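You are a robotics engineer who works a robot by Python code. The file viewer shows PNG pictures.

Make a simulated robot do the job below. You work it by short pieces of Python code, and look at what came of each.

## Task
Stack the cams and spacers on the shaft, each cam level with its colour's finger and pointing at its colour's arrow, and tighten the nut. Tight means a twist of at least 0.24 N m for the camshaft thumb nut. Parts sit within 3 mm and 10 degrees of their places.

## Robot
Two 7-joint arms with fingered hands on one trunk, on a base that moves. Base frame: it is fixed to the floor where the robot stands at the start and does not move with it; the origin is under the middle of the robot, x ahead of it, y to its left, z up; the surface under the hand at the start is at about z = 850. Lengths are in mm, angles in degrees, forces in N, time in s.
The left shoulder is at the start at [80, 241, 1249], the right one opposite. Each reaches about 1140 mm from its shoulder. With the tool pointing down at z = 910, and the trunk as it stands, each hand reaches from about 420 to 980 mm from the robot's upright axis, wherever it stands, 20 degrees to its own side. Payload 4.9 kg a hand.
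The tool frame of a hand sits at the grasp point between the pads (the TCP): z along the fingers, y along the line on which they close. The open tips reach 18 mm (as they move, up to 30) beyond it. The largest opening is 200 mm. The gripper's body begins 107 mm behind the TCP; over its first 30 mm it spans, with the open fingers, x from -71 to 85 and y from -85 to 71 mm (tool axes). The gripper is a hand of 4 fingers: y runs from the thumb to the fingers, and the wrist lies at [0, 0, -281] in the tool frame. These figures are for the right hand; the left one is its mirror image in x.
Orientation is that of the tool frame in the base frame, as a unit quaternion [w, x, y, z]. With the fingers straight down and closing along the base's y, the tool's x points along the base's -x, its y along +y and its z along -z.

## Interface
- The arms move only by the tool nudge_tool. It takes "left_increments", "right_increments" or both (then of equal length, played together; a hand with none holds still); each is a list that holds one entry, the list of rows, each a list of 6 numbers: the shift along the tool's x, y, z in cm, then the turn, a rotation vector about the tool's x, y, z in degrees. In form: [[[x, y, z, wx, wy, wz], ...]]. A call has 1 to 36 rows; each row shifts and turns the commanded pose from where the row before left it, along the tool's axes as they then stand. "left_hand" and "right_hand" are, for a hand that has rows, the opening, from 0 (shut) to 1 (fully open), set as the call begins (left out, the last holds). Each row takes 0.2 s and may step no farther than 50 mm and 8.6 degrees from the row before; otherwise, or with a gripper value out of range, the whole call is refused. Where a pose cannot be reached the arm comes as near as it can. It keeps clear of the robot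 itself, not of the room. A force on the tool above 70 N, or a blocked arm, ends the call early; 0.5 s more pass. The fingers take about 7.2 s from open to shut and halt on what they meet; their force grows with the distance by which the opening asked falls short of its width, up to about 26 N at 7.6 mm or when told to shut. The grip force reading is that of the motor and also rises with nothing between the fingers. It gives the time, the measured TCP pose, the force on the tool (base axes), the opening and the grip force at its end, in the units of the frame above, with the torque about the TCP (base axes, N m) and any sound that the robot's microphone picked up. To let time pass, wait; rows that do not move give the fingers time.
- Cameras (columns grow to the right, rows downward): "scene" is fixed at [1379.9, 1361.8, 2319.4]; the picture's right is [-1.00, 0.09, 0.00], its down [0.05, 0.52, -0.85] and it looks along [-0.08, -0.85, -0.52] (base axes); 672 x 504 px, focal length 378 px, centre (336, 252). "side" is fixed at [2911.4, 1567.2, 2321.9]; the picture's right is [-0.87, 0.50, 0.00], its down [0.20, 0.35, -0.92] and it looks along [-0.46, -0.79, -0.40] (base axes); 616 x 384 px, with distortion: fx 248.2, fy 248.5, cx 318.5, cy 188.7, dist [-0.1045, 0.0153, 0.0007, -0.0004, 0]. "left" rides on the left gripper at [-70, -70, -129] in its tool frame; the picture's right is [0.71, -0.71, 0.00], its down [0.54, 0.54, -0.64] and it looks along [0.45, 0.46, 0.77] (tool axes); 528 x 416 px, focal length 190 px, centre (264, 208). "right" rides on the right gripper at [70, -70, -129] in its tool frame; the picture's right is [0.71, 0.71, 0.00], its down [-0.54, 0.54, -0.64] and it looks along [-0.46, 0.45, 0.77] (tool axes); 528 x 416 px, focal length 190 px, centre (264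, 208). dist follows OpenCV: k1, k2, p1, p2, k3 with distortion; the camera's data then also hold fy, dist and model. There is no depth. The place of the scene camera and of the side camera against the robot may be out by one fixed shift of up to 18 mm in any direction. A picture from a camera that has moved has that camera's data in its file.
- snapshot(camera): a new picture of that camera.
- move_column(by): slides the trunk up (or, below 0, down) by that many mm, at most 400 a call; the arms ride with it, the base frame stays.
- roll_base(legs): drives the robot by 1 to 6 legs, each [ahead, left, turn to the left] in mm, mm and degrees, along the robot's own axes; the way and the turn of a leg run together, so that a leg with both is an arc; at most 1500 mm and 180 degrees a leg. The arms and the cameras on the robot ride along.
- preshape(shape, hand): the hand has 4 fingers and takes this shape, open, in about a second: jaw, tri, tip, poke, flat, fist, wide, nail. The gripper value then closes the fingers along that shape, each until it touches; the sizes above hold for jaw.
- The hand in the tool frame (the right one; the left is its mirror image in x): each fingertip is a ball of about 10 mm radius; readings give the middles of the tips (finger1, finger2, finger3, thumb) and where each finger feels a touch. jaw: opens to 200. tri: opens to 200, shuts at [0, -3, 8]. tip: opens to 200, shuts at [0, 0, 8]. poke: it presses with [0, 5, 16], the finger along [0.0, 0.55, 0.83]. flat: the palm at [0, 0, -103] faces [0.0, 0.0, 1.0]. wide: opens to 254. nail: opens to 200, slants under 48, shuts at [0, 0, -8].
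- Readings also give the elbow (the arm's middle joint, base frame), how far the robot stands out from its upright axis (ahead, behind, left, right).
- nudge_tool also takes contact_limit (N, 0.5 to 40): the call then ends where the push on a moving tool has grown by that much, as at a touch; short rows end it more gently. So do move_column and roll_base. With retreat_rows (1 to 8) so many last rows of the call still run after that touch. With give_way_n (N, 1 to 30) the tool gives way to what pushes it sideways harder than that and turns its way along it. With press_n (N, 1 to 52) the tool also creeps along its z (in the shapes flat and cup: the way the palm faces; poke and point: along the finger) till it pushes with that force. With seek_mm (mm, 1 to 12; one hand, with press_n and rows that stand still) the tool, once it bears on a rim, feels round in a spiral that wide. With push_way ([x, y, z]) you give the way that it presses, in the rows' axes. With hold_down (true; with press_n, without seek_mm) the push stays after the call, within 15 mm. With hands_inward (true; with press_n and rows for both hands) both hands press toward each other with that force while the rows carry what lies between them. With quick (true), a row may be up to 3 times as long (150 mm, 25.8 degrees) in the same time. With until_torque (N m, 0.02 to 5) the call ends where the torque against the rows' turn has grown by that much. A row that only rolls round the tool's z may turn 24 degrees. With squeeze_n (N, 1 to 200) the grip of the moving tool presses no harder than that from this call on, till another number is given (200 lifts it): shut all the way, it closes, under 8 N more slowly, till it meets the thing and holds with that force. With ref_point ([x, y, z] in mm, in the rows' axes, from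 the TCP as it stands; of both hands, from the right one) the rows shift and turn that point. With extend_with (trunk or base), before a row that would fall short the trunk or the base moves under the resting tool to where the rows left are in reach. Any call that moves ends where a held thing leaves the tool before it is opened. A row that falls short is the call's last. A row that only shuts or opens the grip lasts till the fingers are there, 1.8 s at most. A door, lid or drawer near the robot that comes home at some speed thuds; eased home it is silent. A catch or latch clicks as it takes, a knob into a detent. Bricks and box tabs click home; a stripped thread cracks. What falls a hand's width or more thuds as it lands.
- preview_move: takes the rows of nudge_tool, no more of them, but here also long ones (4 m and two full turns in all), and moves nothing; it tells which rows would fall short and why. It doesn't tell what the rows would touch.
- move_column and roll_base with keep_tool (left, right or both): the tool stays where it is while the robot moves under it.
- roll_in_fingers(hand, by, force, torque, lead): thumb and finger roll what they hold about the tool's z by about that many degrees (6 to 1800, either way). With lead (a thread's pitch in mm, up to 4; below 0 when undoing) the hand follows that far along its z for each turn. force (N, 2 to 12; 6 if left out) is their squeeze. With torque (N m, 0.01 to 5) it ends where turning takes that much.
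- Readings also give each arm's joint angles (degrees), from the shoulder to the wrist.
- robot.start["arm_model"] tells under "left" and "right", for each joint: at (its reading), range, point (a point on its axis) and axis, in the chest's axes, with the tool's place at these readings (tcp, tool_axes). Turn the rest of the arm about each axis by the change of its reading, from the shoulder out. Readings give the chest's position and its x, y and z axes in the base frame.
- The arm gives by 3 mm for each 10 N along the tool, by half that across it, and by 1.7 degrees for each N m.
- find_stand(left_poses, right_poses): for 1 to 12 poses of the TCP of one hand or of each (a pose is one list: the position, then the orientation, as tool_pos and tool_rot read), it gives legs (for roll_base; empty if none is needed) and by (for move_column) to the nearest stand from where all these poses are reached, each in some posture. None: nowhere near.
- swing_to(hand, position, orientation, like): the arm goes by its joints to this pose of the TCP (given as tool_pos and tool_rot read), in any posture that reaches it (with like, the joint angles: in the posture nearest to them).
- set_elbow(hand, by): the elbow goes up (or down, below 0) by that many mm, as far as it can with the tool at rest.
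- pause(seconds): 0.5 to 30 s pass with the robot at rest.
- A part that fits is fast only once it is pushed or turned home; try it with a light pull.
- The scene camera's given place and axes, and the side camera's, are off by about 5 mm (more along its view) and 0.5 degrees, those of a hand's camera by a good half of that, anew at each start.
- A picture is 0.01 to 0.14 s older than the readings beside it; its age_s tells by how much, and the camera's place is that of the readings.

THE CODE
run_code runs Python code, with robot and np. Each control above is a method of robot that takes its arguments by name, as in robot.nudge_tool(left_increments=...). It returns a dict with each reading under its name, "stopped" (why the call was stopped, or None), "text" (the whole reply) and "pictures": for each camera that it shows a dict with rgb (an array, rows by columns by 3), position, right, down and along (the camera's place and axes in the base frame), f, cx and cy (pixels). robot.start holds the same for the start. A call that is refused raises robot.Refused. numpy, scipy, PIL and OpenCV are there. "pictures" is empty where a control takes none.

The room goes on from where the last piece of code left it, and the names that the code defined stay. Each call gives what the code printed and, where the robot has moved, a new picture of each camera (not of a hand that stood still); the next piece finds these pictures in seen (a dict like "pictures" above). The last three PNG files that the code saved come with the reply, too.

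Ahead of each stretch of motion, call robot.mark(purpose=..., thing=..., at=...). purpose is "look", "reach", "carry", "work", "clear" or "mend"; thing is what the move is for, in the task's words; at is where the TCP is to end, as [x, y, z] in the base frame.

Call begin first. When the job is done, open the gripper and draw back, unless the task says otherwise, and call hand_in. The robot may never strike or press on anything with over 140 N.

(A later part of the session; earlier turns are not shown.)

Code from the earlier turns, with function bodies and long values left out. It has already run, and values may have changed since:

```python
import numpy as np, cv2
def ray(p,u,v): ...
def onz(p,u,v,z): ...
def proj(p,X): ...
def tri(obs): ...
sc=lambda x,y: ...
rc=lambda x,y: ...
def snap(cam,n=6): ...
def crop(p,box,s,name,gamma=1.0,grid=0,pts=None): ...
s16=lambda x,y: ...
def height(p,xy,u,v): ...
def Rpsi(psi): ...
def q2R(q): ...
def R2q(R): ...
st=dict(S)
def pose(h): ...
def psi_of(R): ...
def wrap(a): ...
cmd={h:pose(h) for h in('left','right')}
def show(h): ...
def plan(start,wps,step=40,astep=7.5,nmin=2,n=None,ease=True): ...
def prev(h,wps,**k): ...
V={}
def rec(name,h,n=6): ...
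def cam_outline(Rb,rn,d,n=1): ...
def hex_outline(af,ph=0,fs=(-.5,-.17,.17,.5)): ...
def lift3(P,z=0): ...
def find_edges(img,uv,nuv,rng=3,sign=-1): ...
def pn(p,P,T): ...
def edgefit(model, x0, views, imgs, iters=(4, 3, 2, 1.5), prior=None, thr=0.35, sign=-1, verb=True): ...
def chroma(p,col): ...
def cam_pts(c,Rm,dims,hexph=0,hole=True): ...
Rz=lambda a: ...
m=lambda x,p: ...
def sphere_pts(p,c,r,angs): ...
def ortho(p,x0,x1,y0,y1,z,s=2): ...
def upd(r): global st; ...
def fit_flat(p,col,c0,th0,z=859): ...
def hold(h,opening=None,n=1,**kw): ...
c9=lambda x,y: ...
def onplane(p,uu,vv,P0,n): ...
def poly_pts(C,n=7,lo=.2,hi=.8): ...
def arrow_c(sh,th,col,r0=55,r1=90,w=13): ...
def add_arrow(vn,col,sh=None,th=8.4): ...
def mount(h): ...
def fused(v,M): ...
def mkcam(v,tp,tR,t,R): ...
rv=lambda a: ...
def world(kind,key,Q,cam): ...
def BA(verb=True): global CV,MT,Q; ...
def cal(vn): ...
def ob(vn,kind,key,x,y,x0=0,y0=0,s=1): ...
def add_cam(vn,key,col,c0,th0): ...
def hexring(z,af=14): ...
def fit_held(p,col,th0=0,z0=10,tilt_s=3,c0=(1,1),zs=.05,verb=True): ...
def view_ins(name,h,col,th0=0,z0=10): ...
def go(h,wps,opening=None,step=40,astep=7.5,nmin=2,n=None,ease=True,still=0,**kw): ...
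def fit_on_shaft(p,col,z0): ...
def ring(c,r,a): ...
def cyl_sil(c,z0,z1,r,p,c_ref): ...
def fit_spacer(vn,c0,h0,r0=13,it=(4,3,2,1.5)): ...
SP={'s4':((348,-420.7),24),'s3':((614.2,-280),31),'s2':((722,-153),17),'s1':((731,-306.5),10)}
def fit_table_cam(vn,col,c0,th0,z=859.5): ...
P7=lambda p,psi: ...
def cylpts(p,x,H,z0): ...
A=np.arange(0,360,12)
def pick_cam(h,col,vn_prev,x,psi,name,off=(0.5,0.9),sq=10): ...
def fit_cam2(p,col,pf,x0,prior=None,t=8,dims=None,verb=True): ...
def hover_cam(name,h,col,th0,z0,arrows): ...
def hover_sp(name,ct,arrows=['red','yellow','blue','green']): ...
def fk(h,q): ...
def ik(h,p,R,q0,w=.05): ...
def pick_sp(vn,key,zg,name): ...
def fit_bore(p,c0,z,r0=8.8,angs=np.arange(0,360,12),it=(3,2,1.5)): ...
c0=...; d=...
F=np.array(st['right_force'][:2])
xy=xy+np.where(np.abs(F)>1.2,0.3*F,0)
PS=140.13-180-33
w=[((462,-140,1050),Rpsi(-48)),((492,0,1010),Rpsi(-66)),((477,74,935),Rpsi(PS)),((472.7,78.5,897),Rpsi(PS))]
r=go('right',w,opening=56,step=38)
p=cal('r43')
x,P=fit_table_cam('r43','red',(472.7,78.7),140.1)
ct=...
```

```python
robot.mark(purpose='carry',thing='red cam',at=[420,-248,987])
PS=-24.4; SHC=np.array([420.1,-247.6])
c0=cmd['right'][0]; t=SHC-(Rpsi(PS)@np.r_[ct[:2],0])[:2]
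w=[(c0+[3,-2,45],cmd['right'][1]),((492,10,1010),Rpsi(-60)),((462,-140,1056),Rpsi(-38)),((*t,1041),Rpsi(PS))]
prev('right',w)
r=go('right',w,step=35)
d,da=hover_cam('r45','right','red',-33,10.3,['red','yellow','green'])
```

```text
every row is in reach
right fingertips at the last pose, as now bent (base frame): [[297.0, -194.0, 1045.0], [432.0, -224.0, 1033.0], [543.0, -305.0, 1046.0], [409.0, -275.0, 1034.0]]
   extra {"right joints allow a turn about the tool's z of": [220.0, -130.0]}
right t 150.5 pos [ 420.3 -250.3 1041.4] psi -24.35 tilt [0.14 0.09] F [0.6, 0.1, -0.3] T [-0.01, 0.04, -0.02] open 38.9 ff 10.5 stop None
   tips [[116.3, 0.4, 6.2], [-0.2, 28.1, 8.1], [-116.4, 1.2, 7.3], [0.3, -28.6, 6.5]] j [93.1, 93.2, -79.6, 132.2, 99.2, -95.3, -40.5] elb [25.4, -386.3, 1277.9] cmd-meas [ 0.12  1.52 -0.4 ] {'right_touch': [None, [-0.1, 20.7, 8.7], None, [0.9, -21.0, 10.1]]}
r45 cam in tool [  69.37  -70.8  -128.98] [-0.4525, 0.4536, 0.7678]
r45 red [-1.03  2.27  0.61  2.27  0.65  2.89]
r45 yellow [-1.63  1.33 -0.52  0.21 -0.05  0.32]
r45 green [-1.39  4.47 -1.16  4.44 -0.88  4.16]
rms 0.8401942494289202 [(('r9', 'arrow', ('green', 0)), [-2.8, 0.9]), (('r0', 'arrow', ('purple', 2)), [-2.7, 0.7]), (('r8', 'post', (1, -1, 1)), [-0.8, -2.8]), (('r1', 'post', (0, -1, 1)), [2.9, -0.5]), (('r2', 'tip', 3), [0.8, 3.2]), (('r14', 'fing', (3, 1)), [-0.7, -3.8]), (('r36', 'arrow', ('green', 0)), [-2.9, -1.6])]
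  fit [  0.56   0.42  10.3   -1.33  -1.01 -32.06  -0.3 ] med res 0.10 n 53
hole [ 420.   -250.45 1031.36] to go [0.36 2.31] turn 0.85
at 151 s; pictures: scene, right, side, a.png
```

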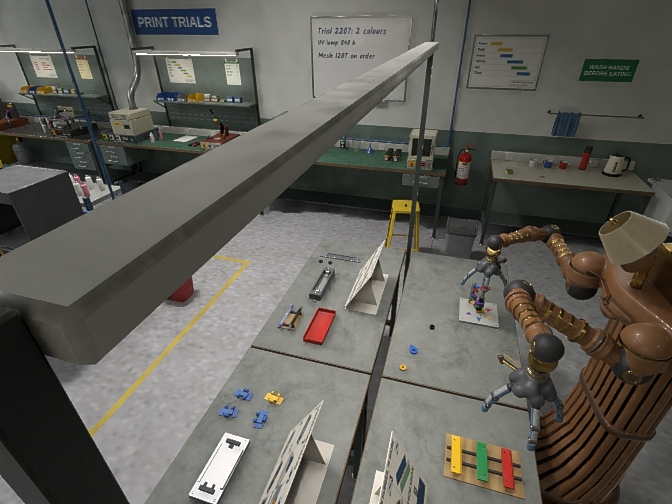

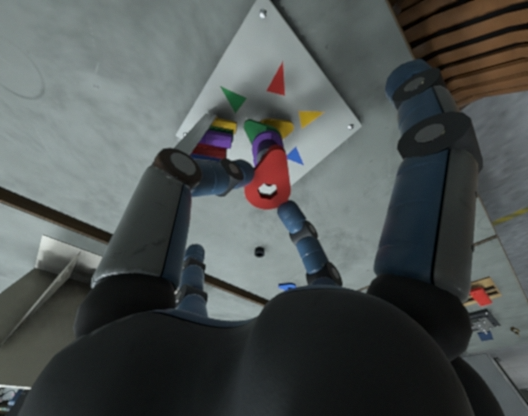

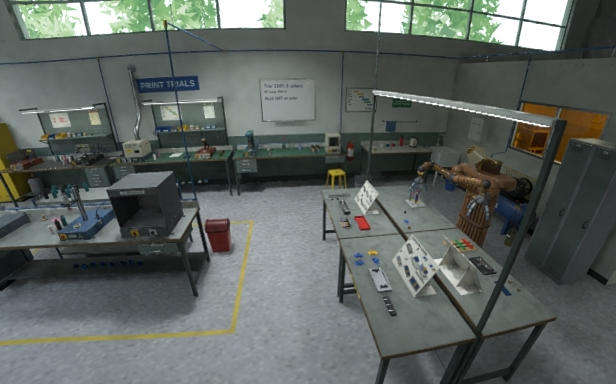

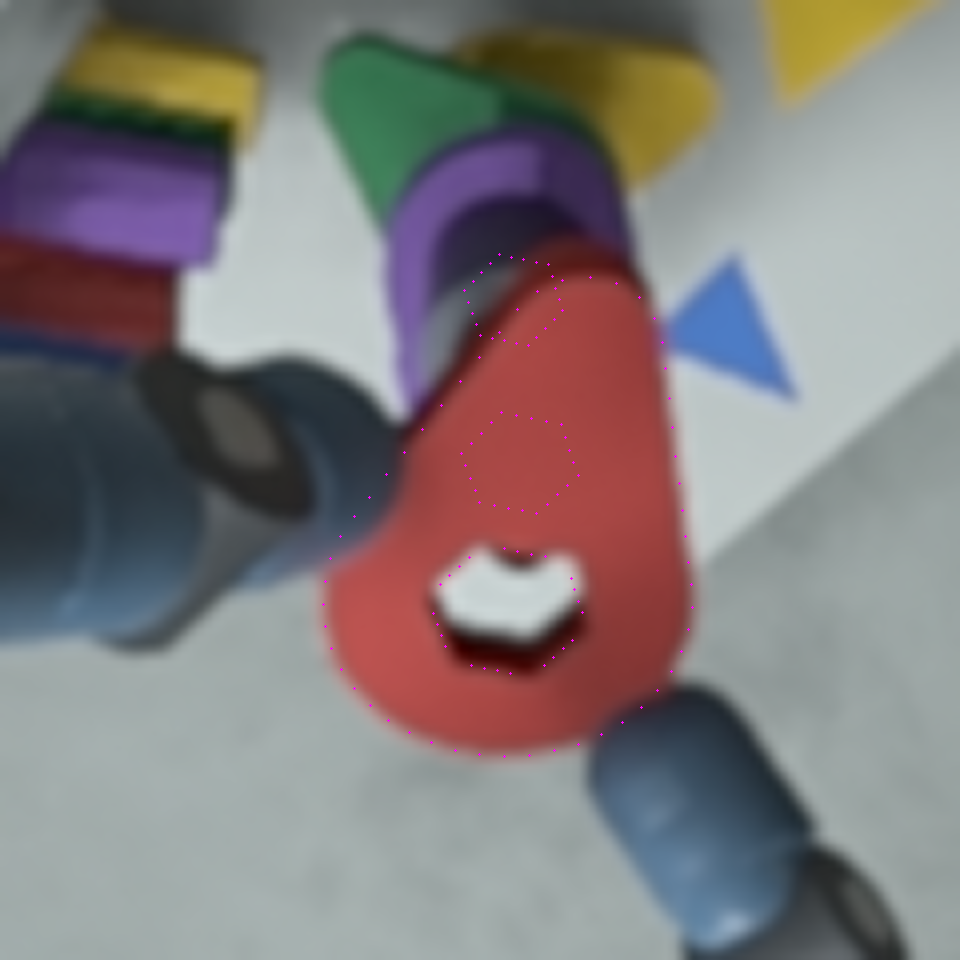

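```python
xy=cmd['right'][0][:2]+[-0.1,1.3]; PS=-23.8
r=go('right',[((*xy,1035),Rpsi(PS)),((*xy,987.5),Rpsi(PS))],n=15,ease=False,contact_limit=7)
assert st['right_tool_pos'][2]<991
robot.mark(purpose='clear',thing='red cam',at=[xy[0],xy[1],1043])
r=hold('right',49,1)
rec('r46','right'); p=cal('r46'); x,P=fit_on_shaft(p,'red',976)
crop(p,(164,100,344,280),5,'a.png',0.7,pts=proj(p,P))
r=go('right',[((*xy,1043),Rpsi(PS))],step=25)
if abs(x[0]-976)<3.5:
    robot.mark(purpose='reach',thing='17 mm spacer',at=[722,-153,871])
    PS=-36.4
    r=go('right',[((530,-213,1050),Rpsi(-29)),((690,-163,985),Rpsi(-35)),((722,-153,897),Rpsi(PS))],opening=42,step=38)
    rec('r47','right'); p=cal('r47')
    crop(p,(214,130,314,230),10,'b.png',0.7,pts=proj(p,np.r_[ring(np.r_[SP['s2'][0],866.5],13.7,A)[0],ring(np.r_[SP['s2'][0],849.5],13.7,A)[0]]))
    fit_bore(p,SP['s2'][0],866.5)
```

```text
extra {"right joints allow a turn about the tool's z of": [210.0, -130.0]}
right t 153.9 pos [ 420.8 -248.7  987.9] psi -23.90 tilt [ 0.11 -0.02] F [-0.4, 0.7, -0.2] T [-0.01, -0.04, 0.02] open 38.7 ff 9.7 stop None
   tips [[116.3, 0.4, 6.2], [0.2, 26.9, 8.0], [-116.4, 1.2, 7.3], [0.6, -28.7, 8.0]] j [93.1, 89.9, -86.0, 133.4, 92.5, -92.8, -40.5] elb [24.8, -385.2, 1248.3] cmd-meas [-0.48  1.22 -0.4 ] {'right_touch': [None, [0.1, 20.0, 8.6], None, [0.9, -22.5, 9.2]]}
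   extra {'left_mean force': [0.15, -0.06, -0.13], 'right_mean force': [-0.12, 0.0, -0.04], "right joints allow a turn about the tool's z of": [210.0, -130.0]}
right t 155.4 pos [ 420.8 -248.8  988.2] psi -23.90 tilt [ 0.11 -0.02] F [-0.2, 0.5, -0.5] T [-0.01, 0.04, -0.01] open 49.8 ff 0.0 stop None
   tips [[143.5, 0.5, -10.3], [-0.6, 34.0, 7.5], [-143.3, 0.3, -11.0], [0.1, -32.9, 7.9]] j [93.1, 89.9, -86.0, 133.4, 92.5, -92.8, -40.5] elb [30.7, -384.6, 1247.6] cmd-meas [-0.48  1.32 -0.7 ] {}
r46 cam in tool [  70.44  -70.21 -129.67] [-0.4519, 0.4548, 0.7674]
  fit [977.37 187.58  -0.47  -0.07   0.14] med res 0.04 n 48
   extra {"right joints allow a turn about the tool's z of": [220.0, -130.0]}
right t 156.8 pos [ 420.4 -248.8 1044.6] psi -23.90 tilt [ 0.11 -0.02] F [0.7, 0.5, -0.1] T [-0.02, -0.01, 0.0] open 50.2 ff 0.1 stop None
   tips [[145.8, -0.2, -13.2], [-0.6, 34.0, 7.5], [-146.3, 0.2, -12.5], [0.1, -32.9, 7.9]] j [93.0, 93.8, -79.4, 132.3, 99.8, -95.1, -40.6] elb [28.0, -385.4, 1282.9] cmd-meas [-0.08  1.32 -1.6 ] {}
   extra {"right joints allow a turn about the tool's z of": [190.0, -150.0]}
right t 159.8 pos [ 722.4 -154.   898.7] psi -36.25 tilt [ 0.04 -0.25] F [0.3, 0.5, 0.6] T [0.0, 0.04, -0.02] open 41.1 ff 0.1 stop None
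   tips [[145.8, -0.2, -13.2], [-0.2, 31.1, 8.4], [-146.3, 0.2, -12.5], [-0.5, -30.8, 7.7]] j [50.9, 87.8, -95.4, 97.9, 86.6, -84.8, -21.0] elb [347.4, -339.2, 1223.4] cmd-meas [-0.4  1.  -1.7] {}
r47 cam in tool [  70.47  -70.49 -128.2 ] [-0.4545, 0.4559, 0.7653]
  fit [ 722.42 -152.58    8.67] med res 0.09 n 24
at 160 s; pictures: scene, right, side, a.png, b.png
```

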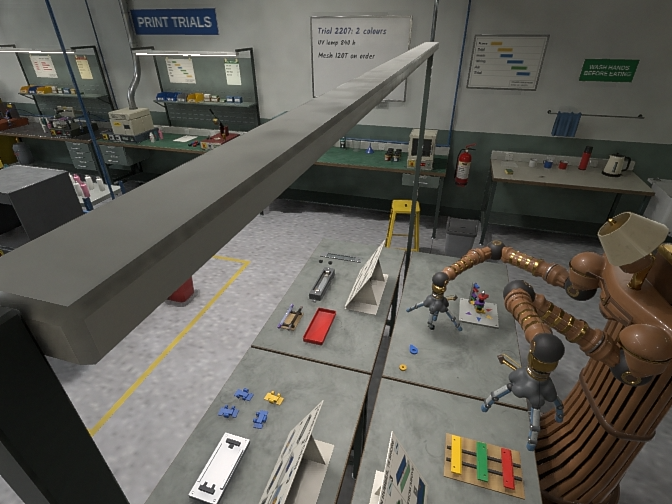

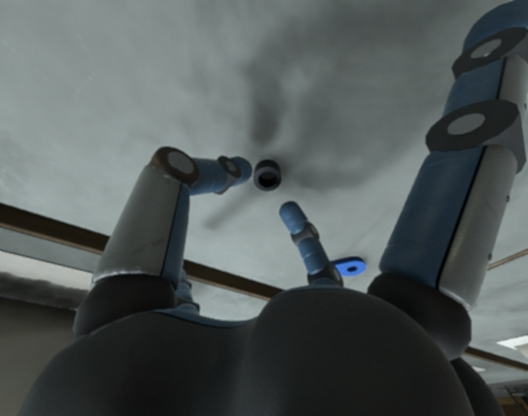

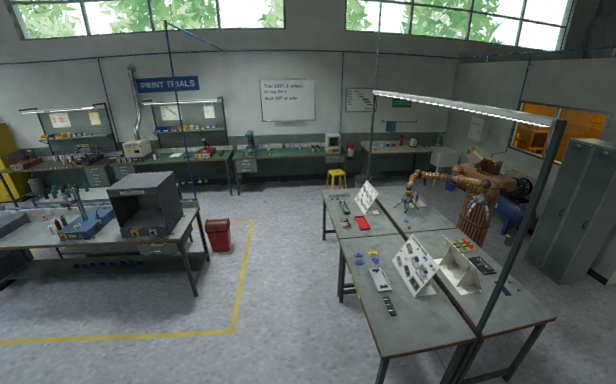

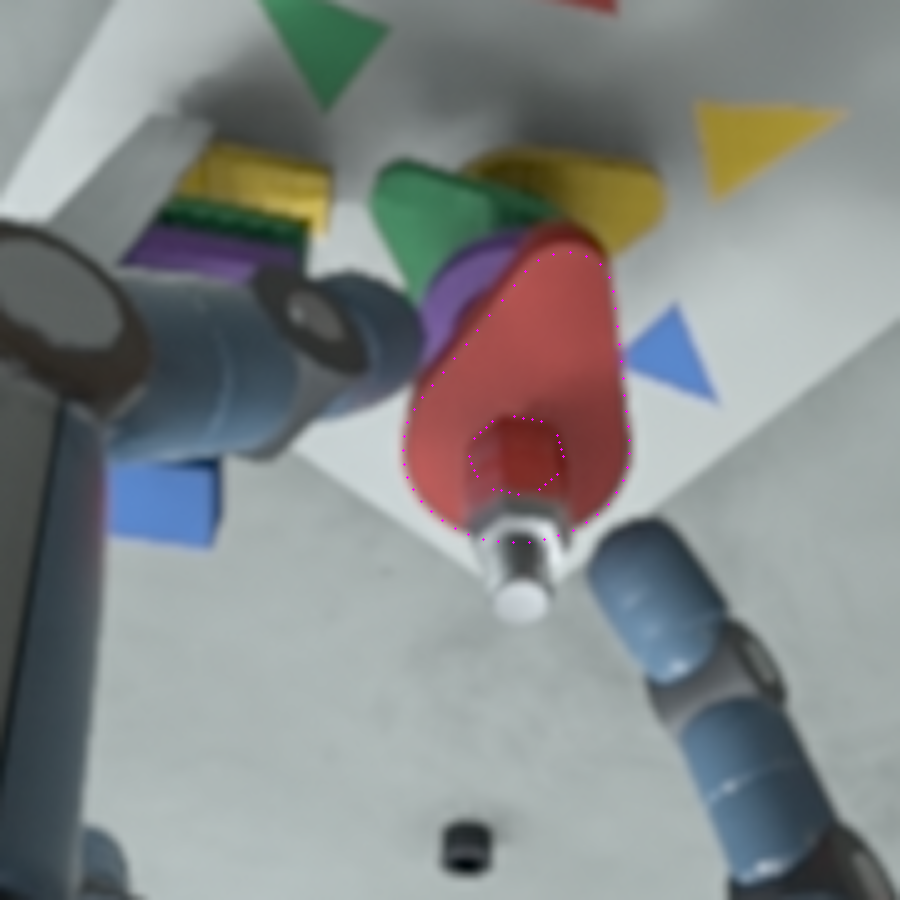

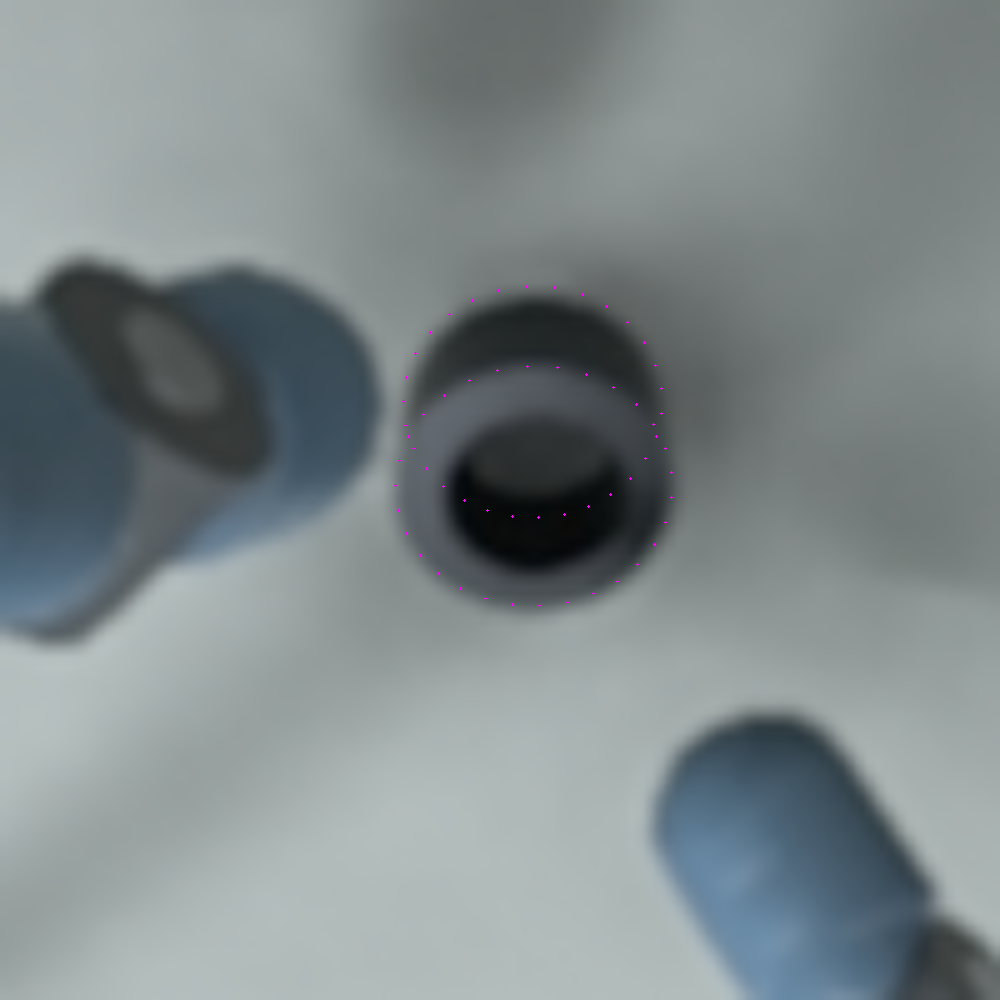

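```python
ok,ct=pick_sp('r47','s2',870.5,'r48')
if ok and 20<st['right_opening']<27 and st['right_finger_force']>4:
    robot.mark(purpose='carry',thing='17 mm spacer',at=[420,-248,1000])
    c0=cmd['right'][0]; t=np.array([420.0,-247.0])-(Rpsi(PS)@np.r_[ct[:2],0])[:2]
    r=go('right',[(c0+[0,0,45],Rpsi(PS)),((660,-172,1015),Rpsi(PS)),((520,-216,1060),Rpsi(PS)),((*t,1044),Rpsi(PS))],step=35)
    d=hover_sp('r49',ct,['red','yellow','green'])
```

```text
fit [ 722.42 -152.58    8.67] med res 0.09 n 24
[0.4  0.71]
   extra {"right joints allow a turn about the tool's z of": [200.0, -150.0]}
right t 161.6 pos [ 722.4 -151.9  871.5] psi -36.22 tilt [ 0.04 -0.25] F [0.0, 0.6, -1.2] T [-0.02, 0.02, 0.03] open 41.1 ff 0.0 stop None
   tips [[145.8, -0.2, -13.2], [-0.2, 31.1, 8.4], [-146.3, 0.2, -12.5], [-0.5, -30.8, 7.7]] j [50.5, 85.7, -96.9, 97.2, 84.4, -83.6, -21.1] elb [348.2, -336.4, 1205.5] cmd-meas [-0.06 -0.5  -1.  ] {}
r48 cam in tool [  68.45  -70.9  -126.59] [-0.4549, 0.4566, 0.7646]
  fit [ 721.55 -153.22    8.76] med res 0.10 n 30
in tool [ 0.42 -1.23  4.19]
   extra {'left_mean force': [0.05, -0.22, 0.25], 'right_mean force': [-0.05, 0.05, 0.04], "right joints allow a turn about the tool's z of": [200.0, -150.0]}
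right t 163.1 pos [ 722.4 -151.9  871.5] psi -36.22 tilt [ 0.07 -0.14] F [0.9, -0.1, 0.1] T [-0.03, 0.01, 0.03] open 22.0 ff 9.9 stop None
   tips [[134.5, 0.7, -3.7], [-0.5, 19.4, 8.2], [-134.0, 0.3, -3.9], [-0.8, -20.6, 8.3]] j [50.5, 85.7, -96.9, 97.2, 84.4, -83.6, -21.1] elb [348.2, -336.4, 1205.5] cmd-meas [-0.06 -0.5  -1.  ] {'right_touch': [None, [0.6, 12.3, 7.8], None, [-0.2, -14.3, 7.7]]}
r48g cam in tool [  68.61  -70.72 -126.68] [-0.4556, 0.4554, 0.765]
  fit [ 722.83 -152.26    8.77] med res 0.10 n 27
in tool [-0.12  0.25  4.24]
   extra {"right joints allow a turn about the tool's z of": [210.0, -140.0]}
right t 166.5 pos [ 419.5 -246.8 1045.2] psi -36.25 tilt [ 0.33 -0.11] F [-1.0, -0.1, 0.0] T [0.03, 0.01, 0.0] open 21.4 ff 11.1 stop None
   tips [[116.7, 0.1, 5.9], [-0.5, 19.4, 8.2], [-115.6, 0.4, 5.9], [-0.8, -20.6, 8.3]] j [93.3, 94.3, -79.5, 132.8, 99.9, -94.3, -28.1] elb [27.2, -384.3, 1284.7] cmd-meas [ 0.26 -0.33 -1.2 ] {'right_touch': [None, [-0.2, 11.6, 8.2], None, [0.2, -14.5, 8.2]]}
r49 cam in tool [  69.68  -69.99 -126.53] [-0.455, 0.4548, 0.7656]
r49 red [-0.04  2.47  1.42  2.61  1.19  2.8 ]
r49 yellow [-0.81  1.04 -0.18 -0.28  0.14  0.05]
r49 green [-0.82  5.09 -1.15  4.6  -0.58  4.96]
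rms 0.8347780610337677 [(('r9', 'arrow', ('green', 0)), [-2.8, 0.9]), (('r0', 'arrow', ('purple', 2)), [-2.7, 0.7]), (('r8', 'post', (1, -1, 1)), [-0.8, -2.8]), (('r1', 'post', (0, -1, 1)), [2.9, -0.5]), (('r2', 'tip', 3), [0.9, 3.2]), (('r14', 'fing', (3, 1)), [-0.7, -3.8]), (('r36', 'arrow', ('green', 0)), [-2.9, -1.6])]
  fit [ 419.73 -246.71    8.94] med res 0.12 n 20
in tool [ 0.33 -0.12  4.23] to go [ 0.58 -1.43]
at 167 s; pictures: scene, right, side, b.png, a.png
```

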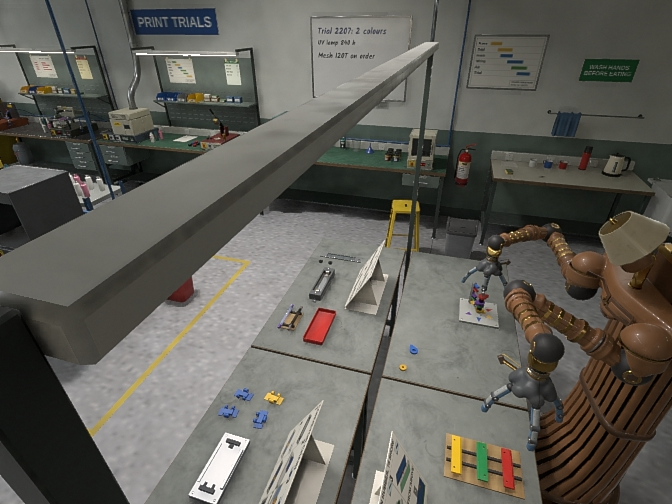

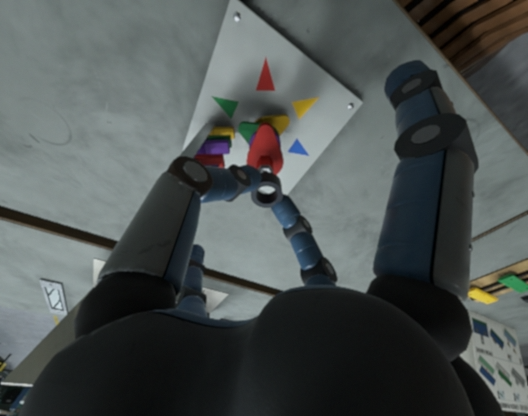

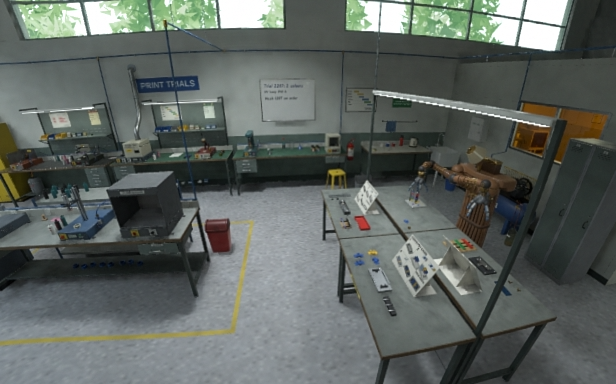

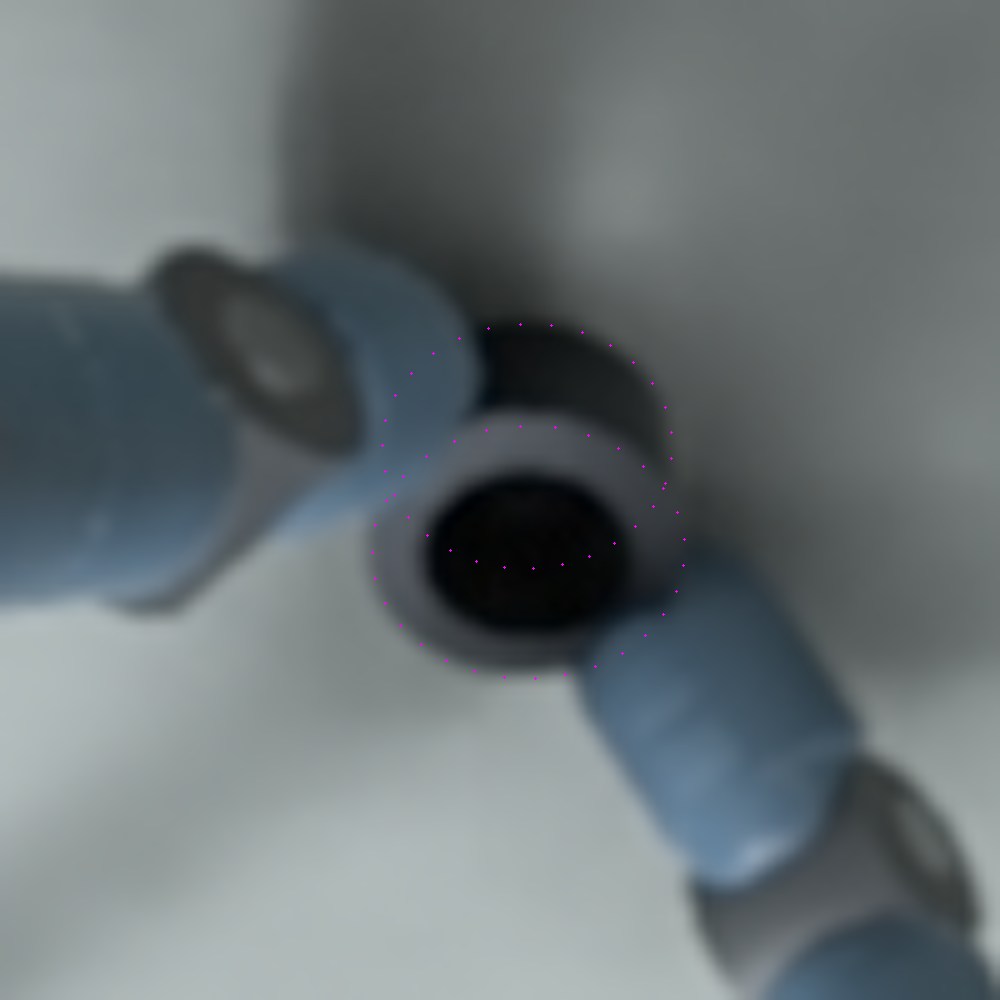

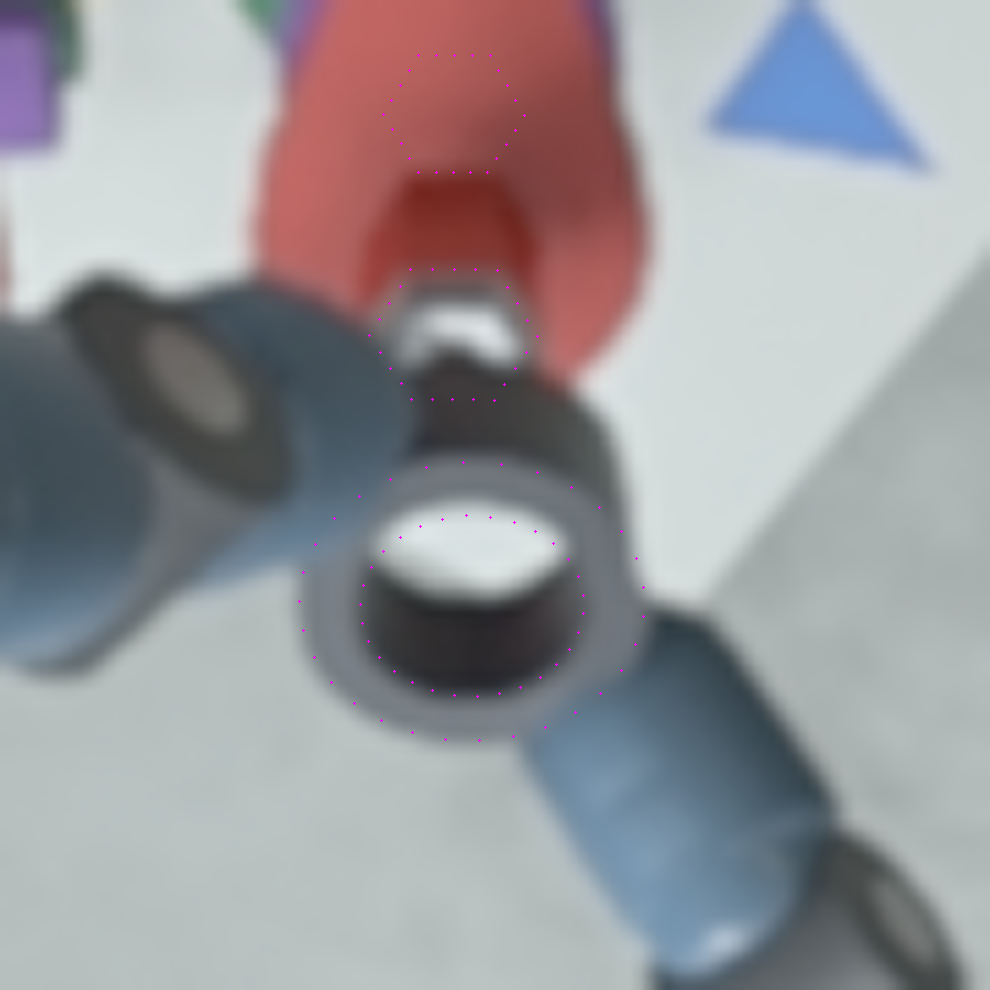

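```python
xy=cmd['right'][0][:2]+[0.3,-1.0]
r=go('right',[((*xy,1038),Rpsi(PS)),((*xy,999.3),Rpsi(PS))],n=12,ease=False,contact_limit=6)
assert st['right_tool_pos'][2]<1003
robot.mark(purpose='clear',thing='17 mm spacer',at=[xy[0],xy[1],1043])
r=hold('right',40,1)
rec('r50','right'); p=cal('r50')
crop(p,(184,100,344,260),6,'a.png',0.7,pts=proj(p,ring(np.r_[Q['fix'][:2],993.5],13.7,A)[0]))
r=go('right',[((*xy,1042),Rpsi(PS))],step=25)
robot.mark(purpose='reach',thing='blue cam',at=[867,6,869])
PS=-83
w=[((530,-186,1050),Rpsi(-46)),((820,-21,985),Rpsi(-78)),((867,6,897),Rpsi(PS))]
prev('right',w)
r=go('right',w,opening=54,step=42)
rec('r51','right'); p=cal('r51'); x,P=fit_table_cam('r51','blue',(867.5,6),-83)
crop(p,(204,130,324,250),8,'b.png',0.8,pts=proj(p,P))
```

```text
extra {"right joints allow a turn about the tool's z of": [200.0, -140.0]}
right t 169.4 pos [ 421.3 -250.2  998.8] psi -36.25 tilt [ 0.18 -0.18] F [-1.1, 0.4, -0.6] T [0.04, 0.03, 0.0] open 21.4 ff 9.2 stop None
   tips [[116.7, 0.1, 5.9], [1.1, 18.8, 8.4], [-115.6, 0.4, 5.9], [-0.8, -20.6, 8.3]] j [93.1, 91.0, -84.8, 133.2, 93.9, -92.9, -28.2] elb [27.0, -382.8, 1257.6] cmd-meas [-1.24  2.07  0.5 ] {'right_touch': [None, [0.8, 12.1, 7.7], None, [-0.2, -14.4, 7.5]]}
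   extra {'left_mean force': [-0.07, 0.25, 0.03], 'right_mean force': [-0.14, 0.55, 0.12], "right joints allow a turn about the tool's z of": [200.0, -140.0]}
right t 170.9 pos [ 420.8 -250.4  999. ] psi -36.25 tilt [ 0.18 -0.18] F [-0.4, -0.6, 0.0] T [0.0, -0.02, -0.04] open 40.4 ff 0.0 stop None
   tips [[143.8, -0.5, -12.4], [0.2, 31.1, 8.3], [-145.6, -0.4, -13.1], [-0.4, -29.8, 7.8]] j [93.2, 91.0, -84.8, 133.3, 93.9, -92.9, -28.2] elb [27.0, -382.8, 1257.6] cmd-meas [-0.74  2.27  0.3 ] {}
r50 cam in tool [  70.56  -71.34 -128.27] [-0.4543, 0.4546, 0.7661]
   extra {"right joints allow a turn about the tool's z of": [210.0, -140.0]}
right t 172.3 pos [ 420.2 -250.6 1042.2] psi -36.25 tilt [ 0.29 -0.22] F [-0.1, -0.4, -0.2] T [-0.01, -0.01, -0.01] open 40.4 ff 0.0 stop None
   tips [[146.6, -0.5, -12.9], [0.2, 31.1, 8.3], [-145.6, -0.4, -13.1], [-0.4, -29.8, 7.8]] j [93.2, 93.9, -79.7, 132.4, 99.4, -94.7, -28.4] elb [27.6, -384.9, 1283.4] cmd-meas [-0.14  2.47 -0.2 ] {}
every row is in reach
right fingertips at the last pose, as now bent (base frame): [[849.0, 150.0, 911.0], [897.0, 9.0, 890.0], [885.0, -140.0, 911.0], [838.0, 2.0, 890.0]]
   extra {"right joints allow a turn about the tool's z of": [140.0, -190.0]}
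right t 176.2 pos [866.7   4.1 897. ] psi -83.03 tilt [0.16 0.01] F [-0.1, 1.1, 0.2] T [0.04, 0.02, 0.02] open 53.8 ff 0.1 stop None
   tips [[146.6, -0.5, -12.9], [-0.2, 37.0, 8.0], [-145.6, -0.4, -13.1], [0.2, -35.7, 8.0]] j [23.8, 89.4, -97.1, 73.2, 91.3, -82.7, 27.7] elb [503.1, -195.5, 1233.7] cmd-meas [0.3 1.9 0. ] {}
r51 cam in tool [  69.61  -69.   -129.61] [-0.4525, 0.4553, 0.7668]
  fit [866.1    4.9  -81.8    0.09] med res 0.10 n 51
at 176 s; pictures: scene, right, side, a.png, b.png
```

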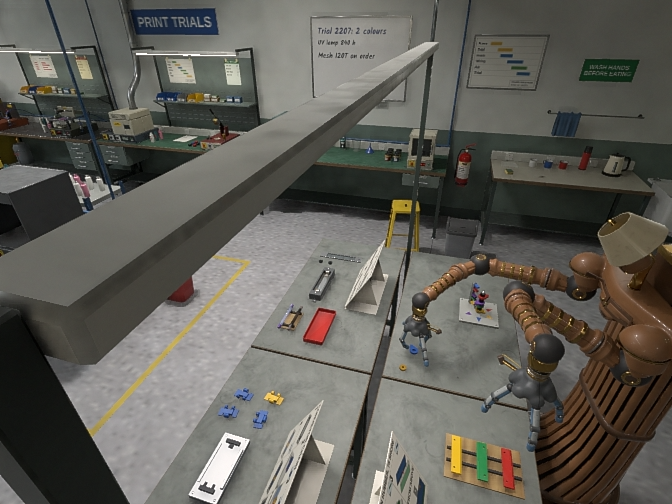

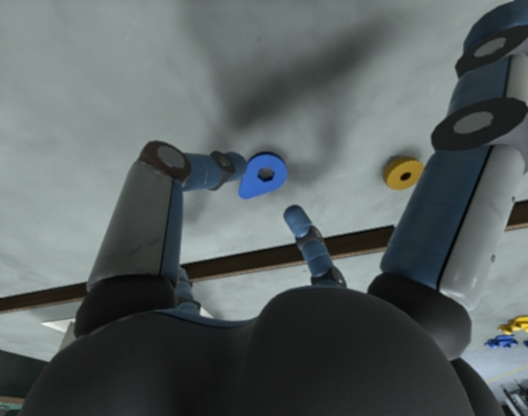

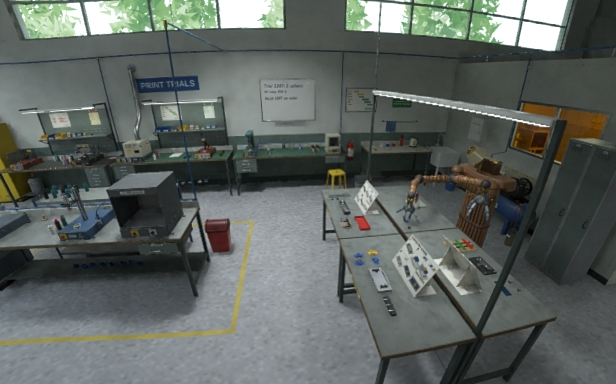

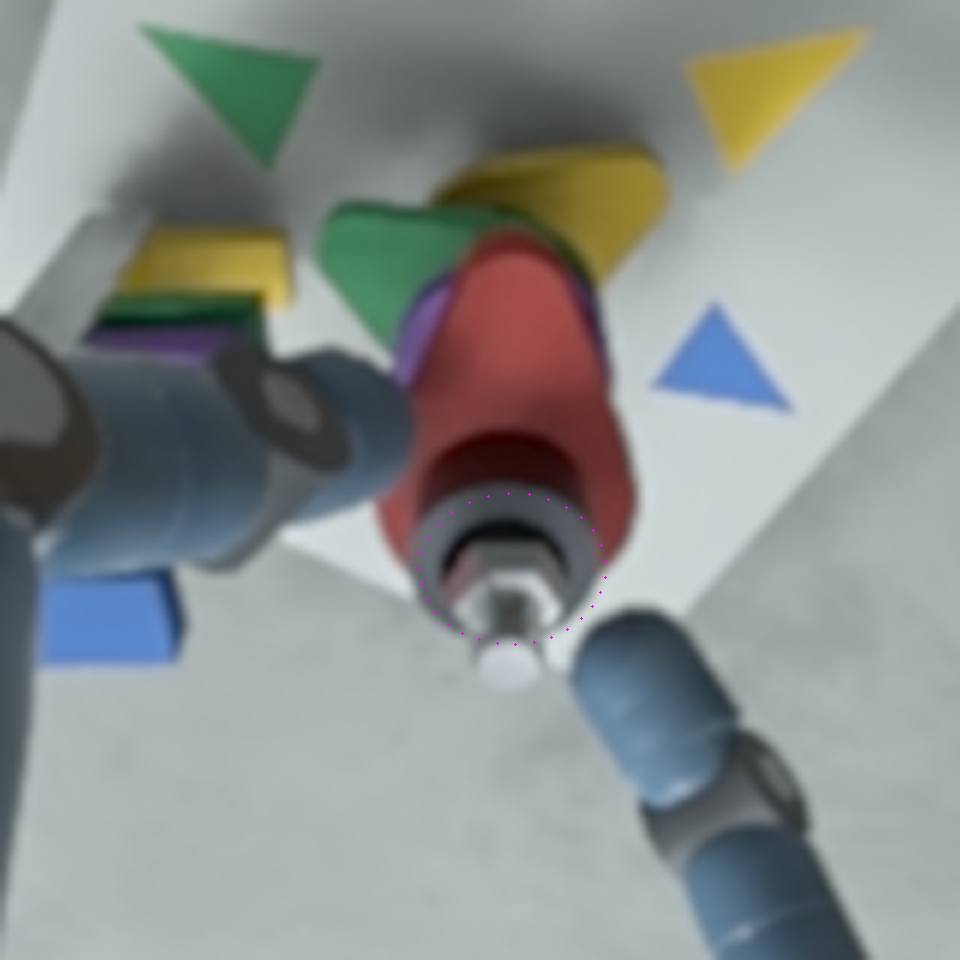

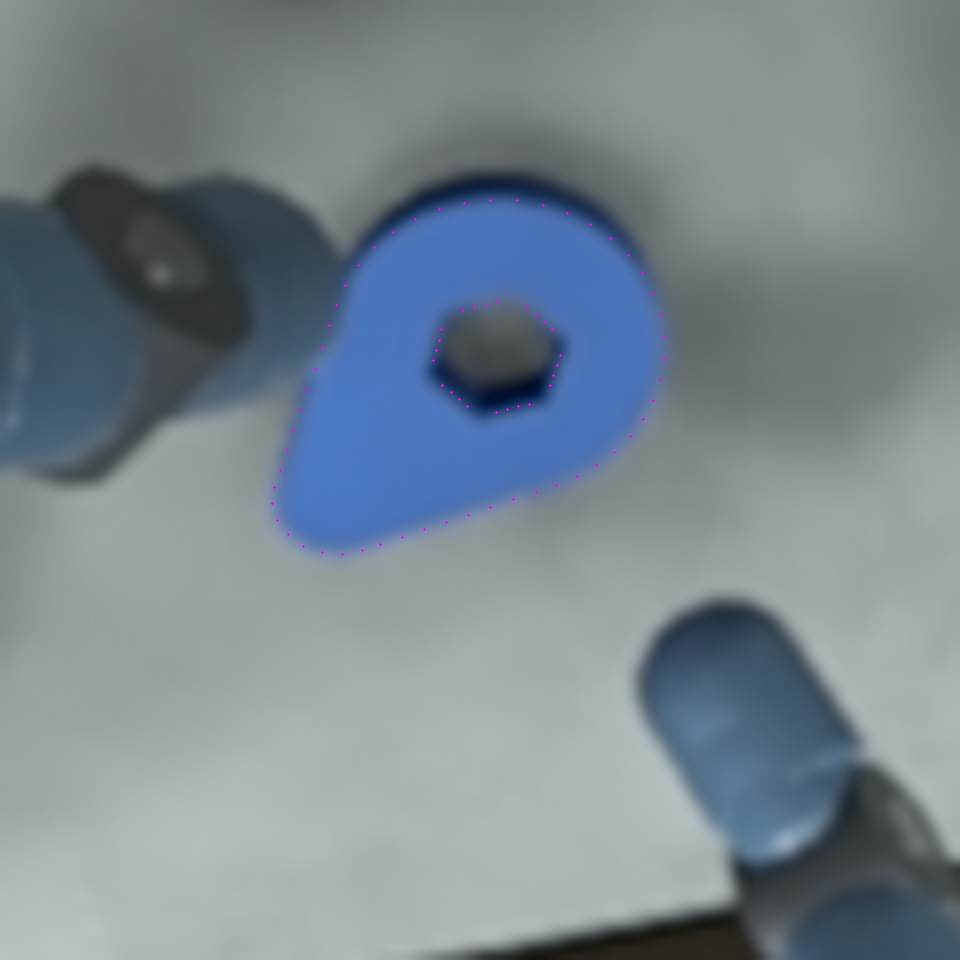

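```python
ok,ct=pick_cam('right','blue','r51',x,-81.8,'r52',off=(0.5,0.6))
crop(V['r51'],(375,145,435,205),14,'b.png',0.8)
if ok and 35<st['right_opening']<42 and st['right_finger_force']>4:
    robot.mark(purpose='carry',thing='blue cam',at=[420,-248,1014])
    PS=68.6
    c0=cmd['right'][0]; t=np.array([420.1,-247.7])-(Rpsi(PS)@np.r_[ct[:2],0])[:2]
    w=[(c0+[0,0,45],cmd['right'][1]),((760,-55,1010),Rpsi(-40)),((520,-191,1060),Rpsi(48)),((*t,1041),Rpsi(PS))]
    prev('right',w)
    r=go('right',w,step=38)
    d,da=hover_cam('r53','right','blue',180,10.3,[])
```

```text
extra {"right joints allow a turn about the tool's z of": [140.0, -190.0], 'stopped in row 10 (right hand)': "the force on the tool changed by as much as was asked; the commanded pose now lies on the row's line, as far along as the tool got"}
right t 179.0 pos [866.4   3.8 869.8] psi -81.97 tilt [0.06 0.25] F [0.6, 0.1, 0.8] T [-0.05, 0.02, 0.01] open 54.2 ff 0.1 stop stopped in row 10 (right hand): the force on the tool changed by as much as was asked; the commanded pose now lies on the row's line, as far along as the tool got
   tips [[146.6, -0.5, -12.9], [-0.2, 37.0, 8.0], [-145.6, -0.4, -13.1], [0.2, -35.7, 8.0]] j [23.7, 87.2, -97.8, 72.8, 89.5, -81.4, 26.6] elb [501.9, -193.8, 1210.2] cmd-meas [-1.07  2.18  0.  ] {'right_touch': [None, [-2.5, 34.9, 18.9], None, None]}
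r52 cam in tool [  68.98  -69.81 -128.34] [-0.4557, 0.4548, 0.7651]
  fit [867.71   4.68 -81.62   0.14] med res 0.20 n 54
in tool [ 0.91  1.25 10.36]
   extra {'left_mean force': [-0.21, 0.07, -0.08], 'right_mean force': [0.43, -0.03, 0.73], "right joints allow a turn about the tool's z of": [140.0, -190.0]}
right t 180.5 pos [866.3   3.7 869.8] psi -81.97 tilt [-0.01  0.16] F [0.2, 0.2, -0.3] T [-0.04, -0.02, 0.0] open 40.6 ff 6.8 stop None
   tips [[132.9, 0.5, -4.5], [0.1, 28.7, 7.0], [-130.8, 0.2, -1.8], [-0.3, -28.9, 8.7]] j [23.7, 87.2, -97.8, 72.7, 89.5, -81.4, 26.6] elb [501.9, -193.8, 1210.2] cmd-meas [-0.97  2.28  0.  ] {'right_touch': [None, [-0.4, 19.6, 9.0], None, [1.6, -21.2, 8.9]]}
r52g cam in tool [  68.9   -69.89 -128.22] [-0.4548, 0.4553, 0.7653]
  fit [866.52   4.43 -81.21   0.14] med res 0.20 n 49
in tool [ 0.93  0.18 10.29] ang 0.7745319273414566
every row is in reach
right fingertips at the last pose, as now bent (base frame): [[372.0, -371.0, 1042.0], [394.0, -237.0, 1031.0], [468.0, -125.0, 1040.0], [447.0, -258.0, 1030.0]]
   extra {"right joints allow a turn about the tool's z of": [310.0, -40.0]}
right t 186.6 pos [ 419.1 -246.9 1039.3] psi 68.72 tilt [0.09 0.06] F [0.6, -0.7, -0.2] T [0.0, 0.03, -0.01] open 39.9 ff 10.7 stop None
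   tips [[115.3, -0.5, 6.5], [0.1, 28.7, 7.0], [-115.4, -0.3, 6.7], [-0.6, -28.3, 6.6]] j [92.1, 88.9, -78.0, 132.7, 97.2, -99.4, -132.3] elb [32.5, -387.1, 1249.1] cmd-meas [ 1.51 -0.    1.7 ] {'right_touch': [None, [-0.2, 21.5, 9.5], None, [1.0, -20.5, 8.9]]}
r53 cam in tool [  68.98  -69.92 -127.84] [-0.4532, 0.4541, 0.7671]
  fit [  0.98   0.88  10.3   -0.98  -1.19 180.9   -0.22] med res 0.12 n 50
hole [ 417.94 -247.32 1028.74] to go [ 2.37 -0.82] turn 0.77
at 187 s; pictures: scene, right, side, b.png, a.png
```

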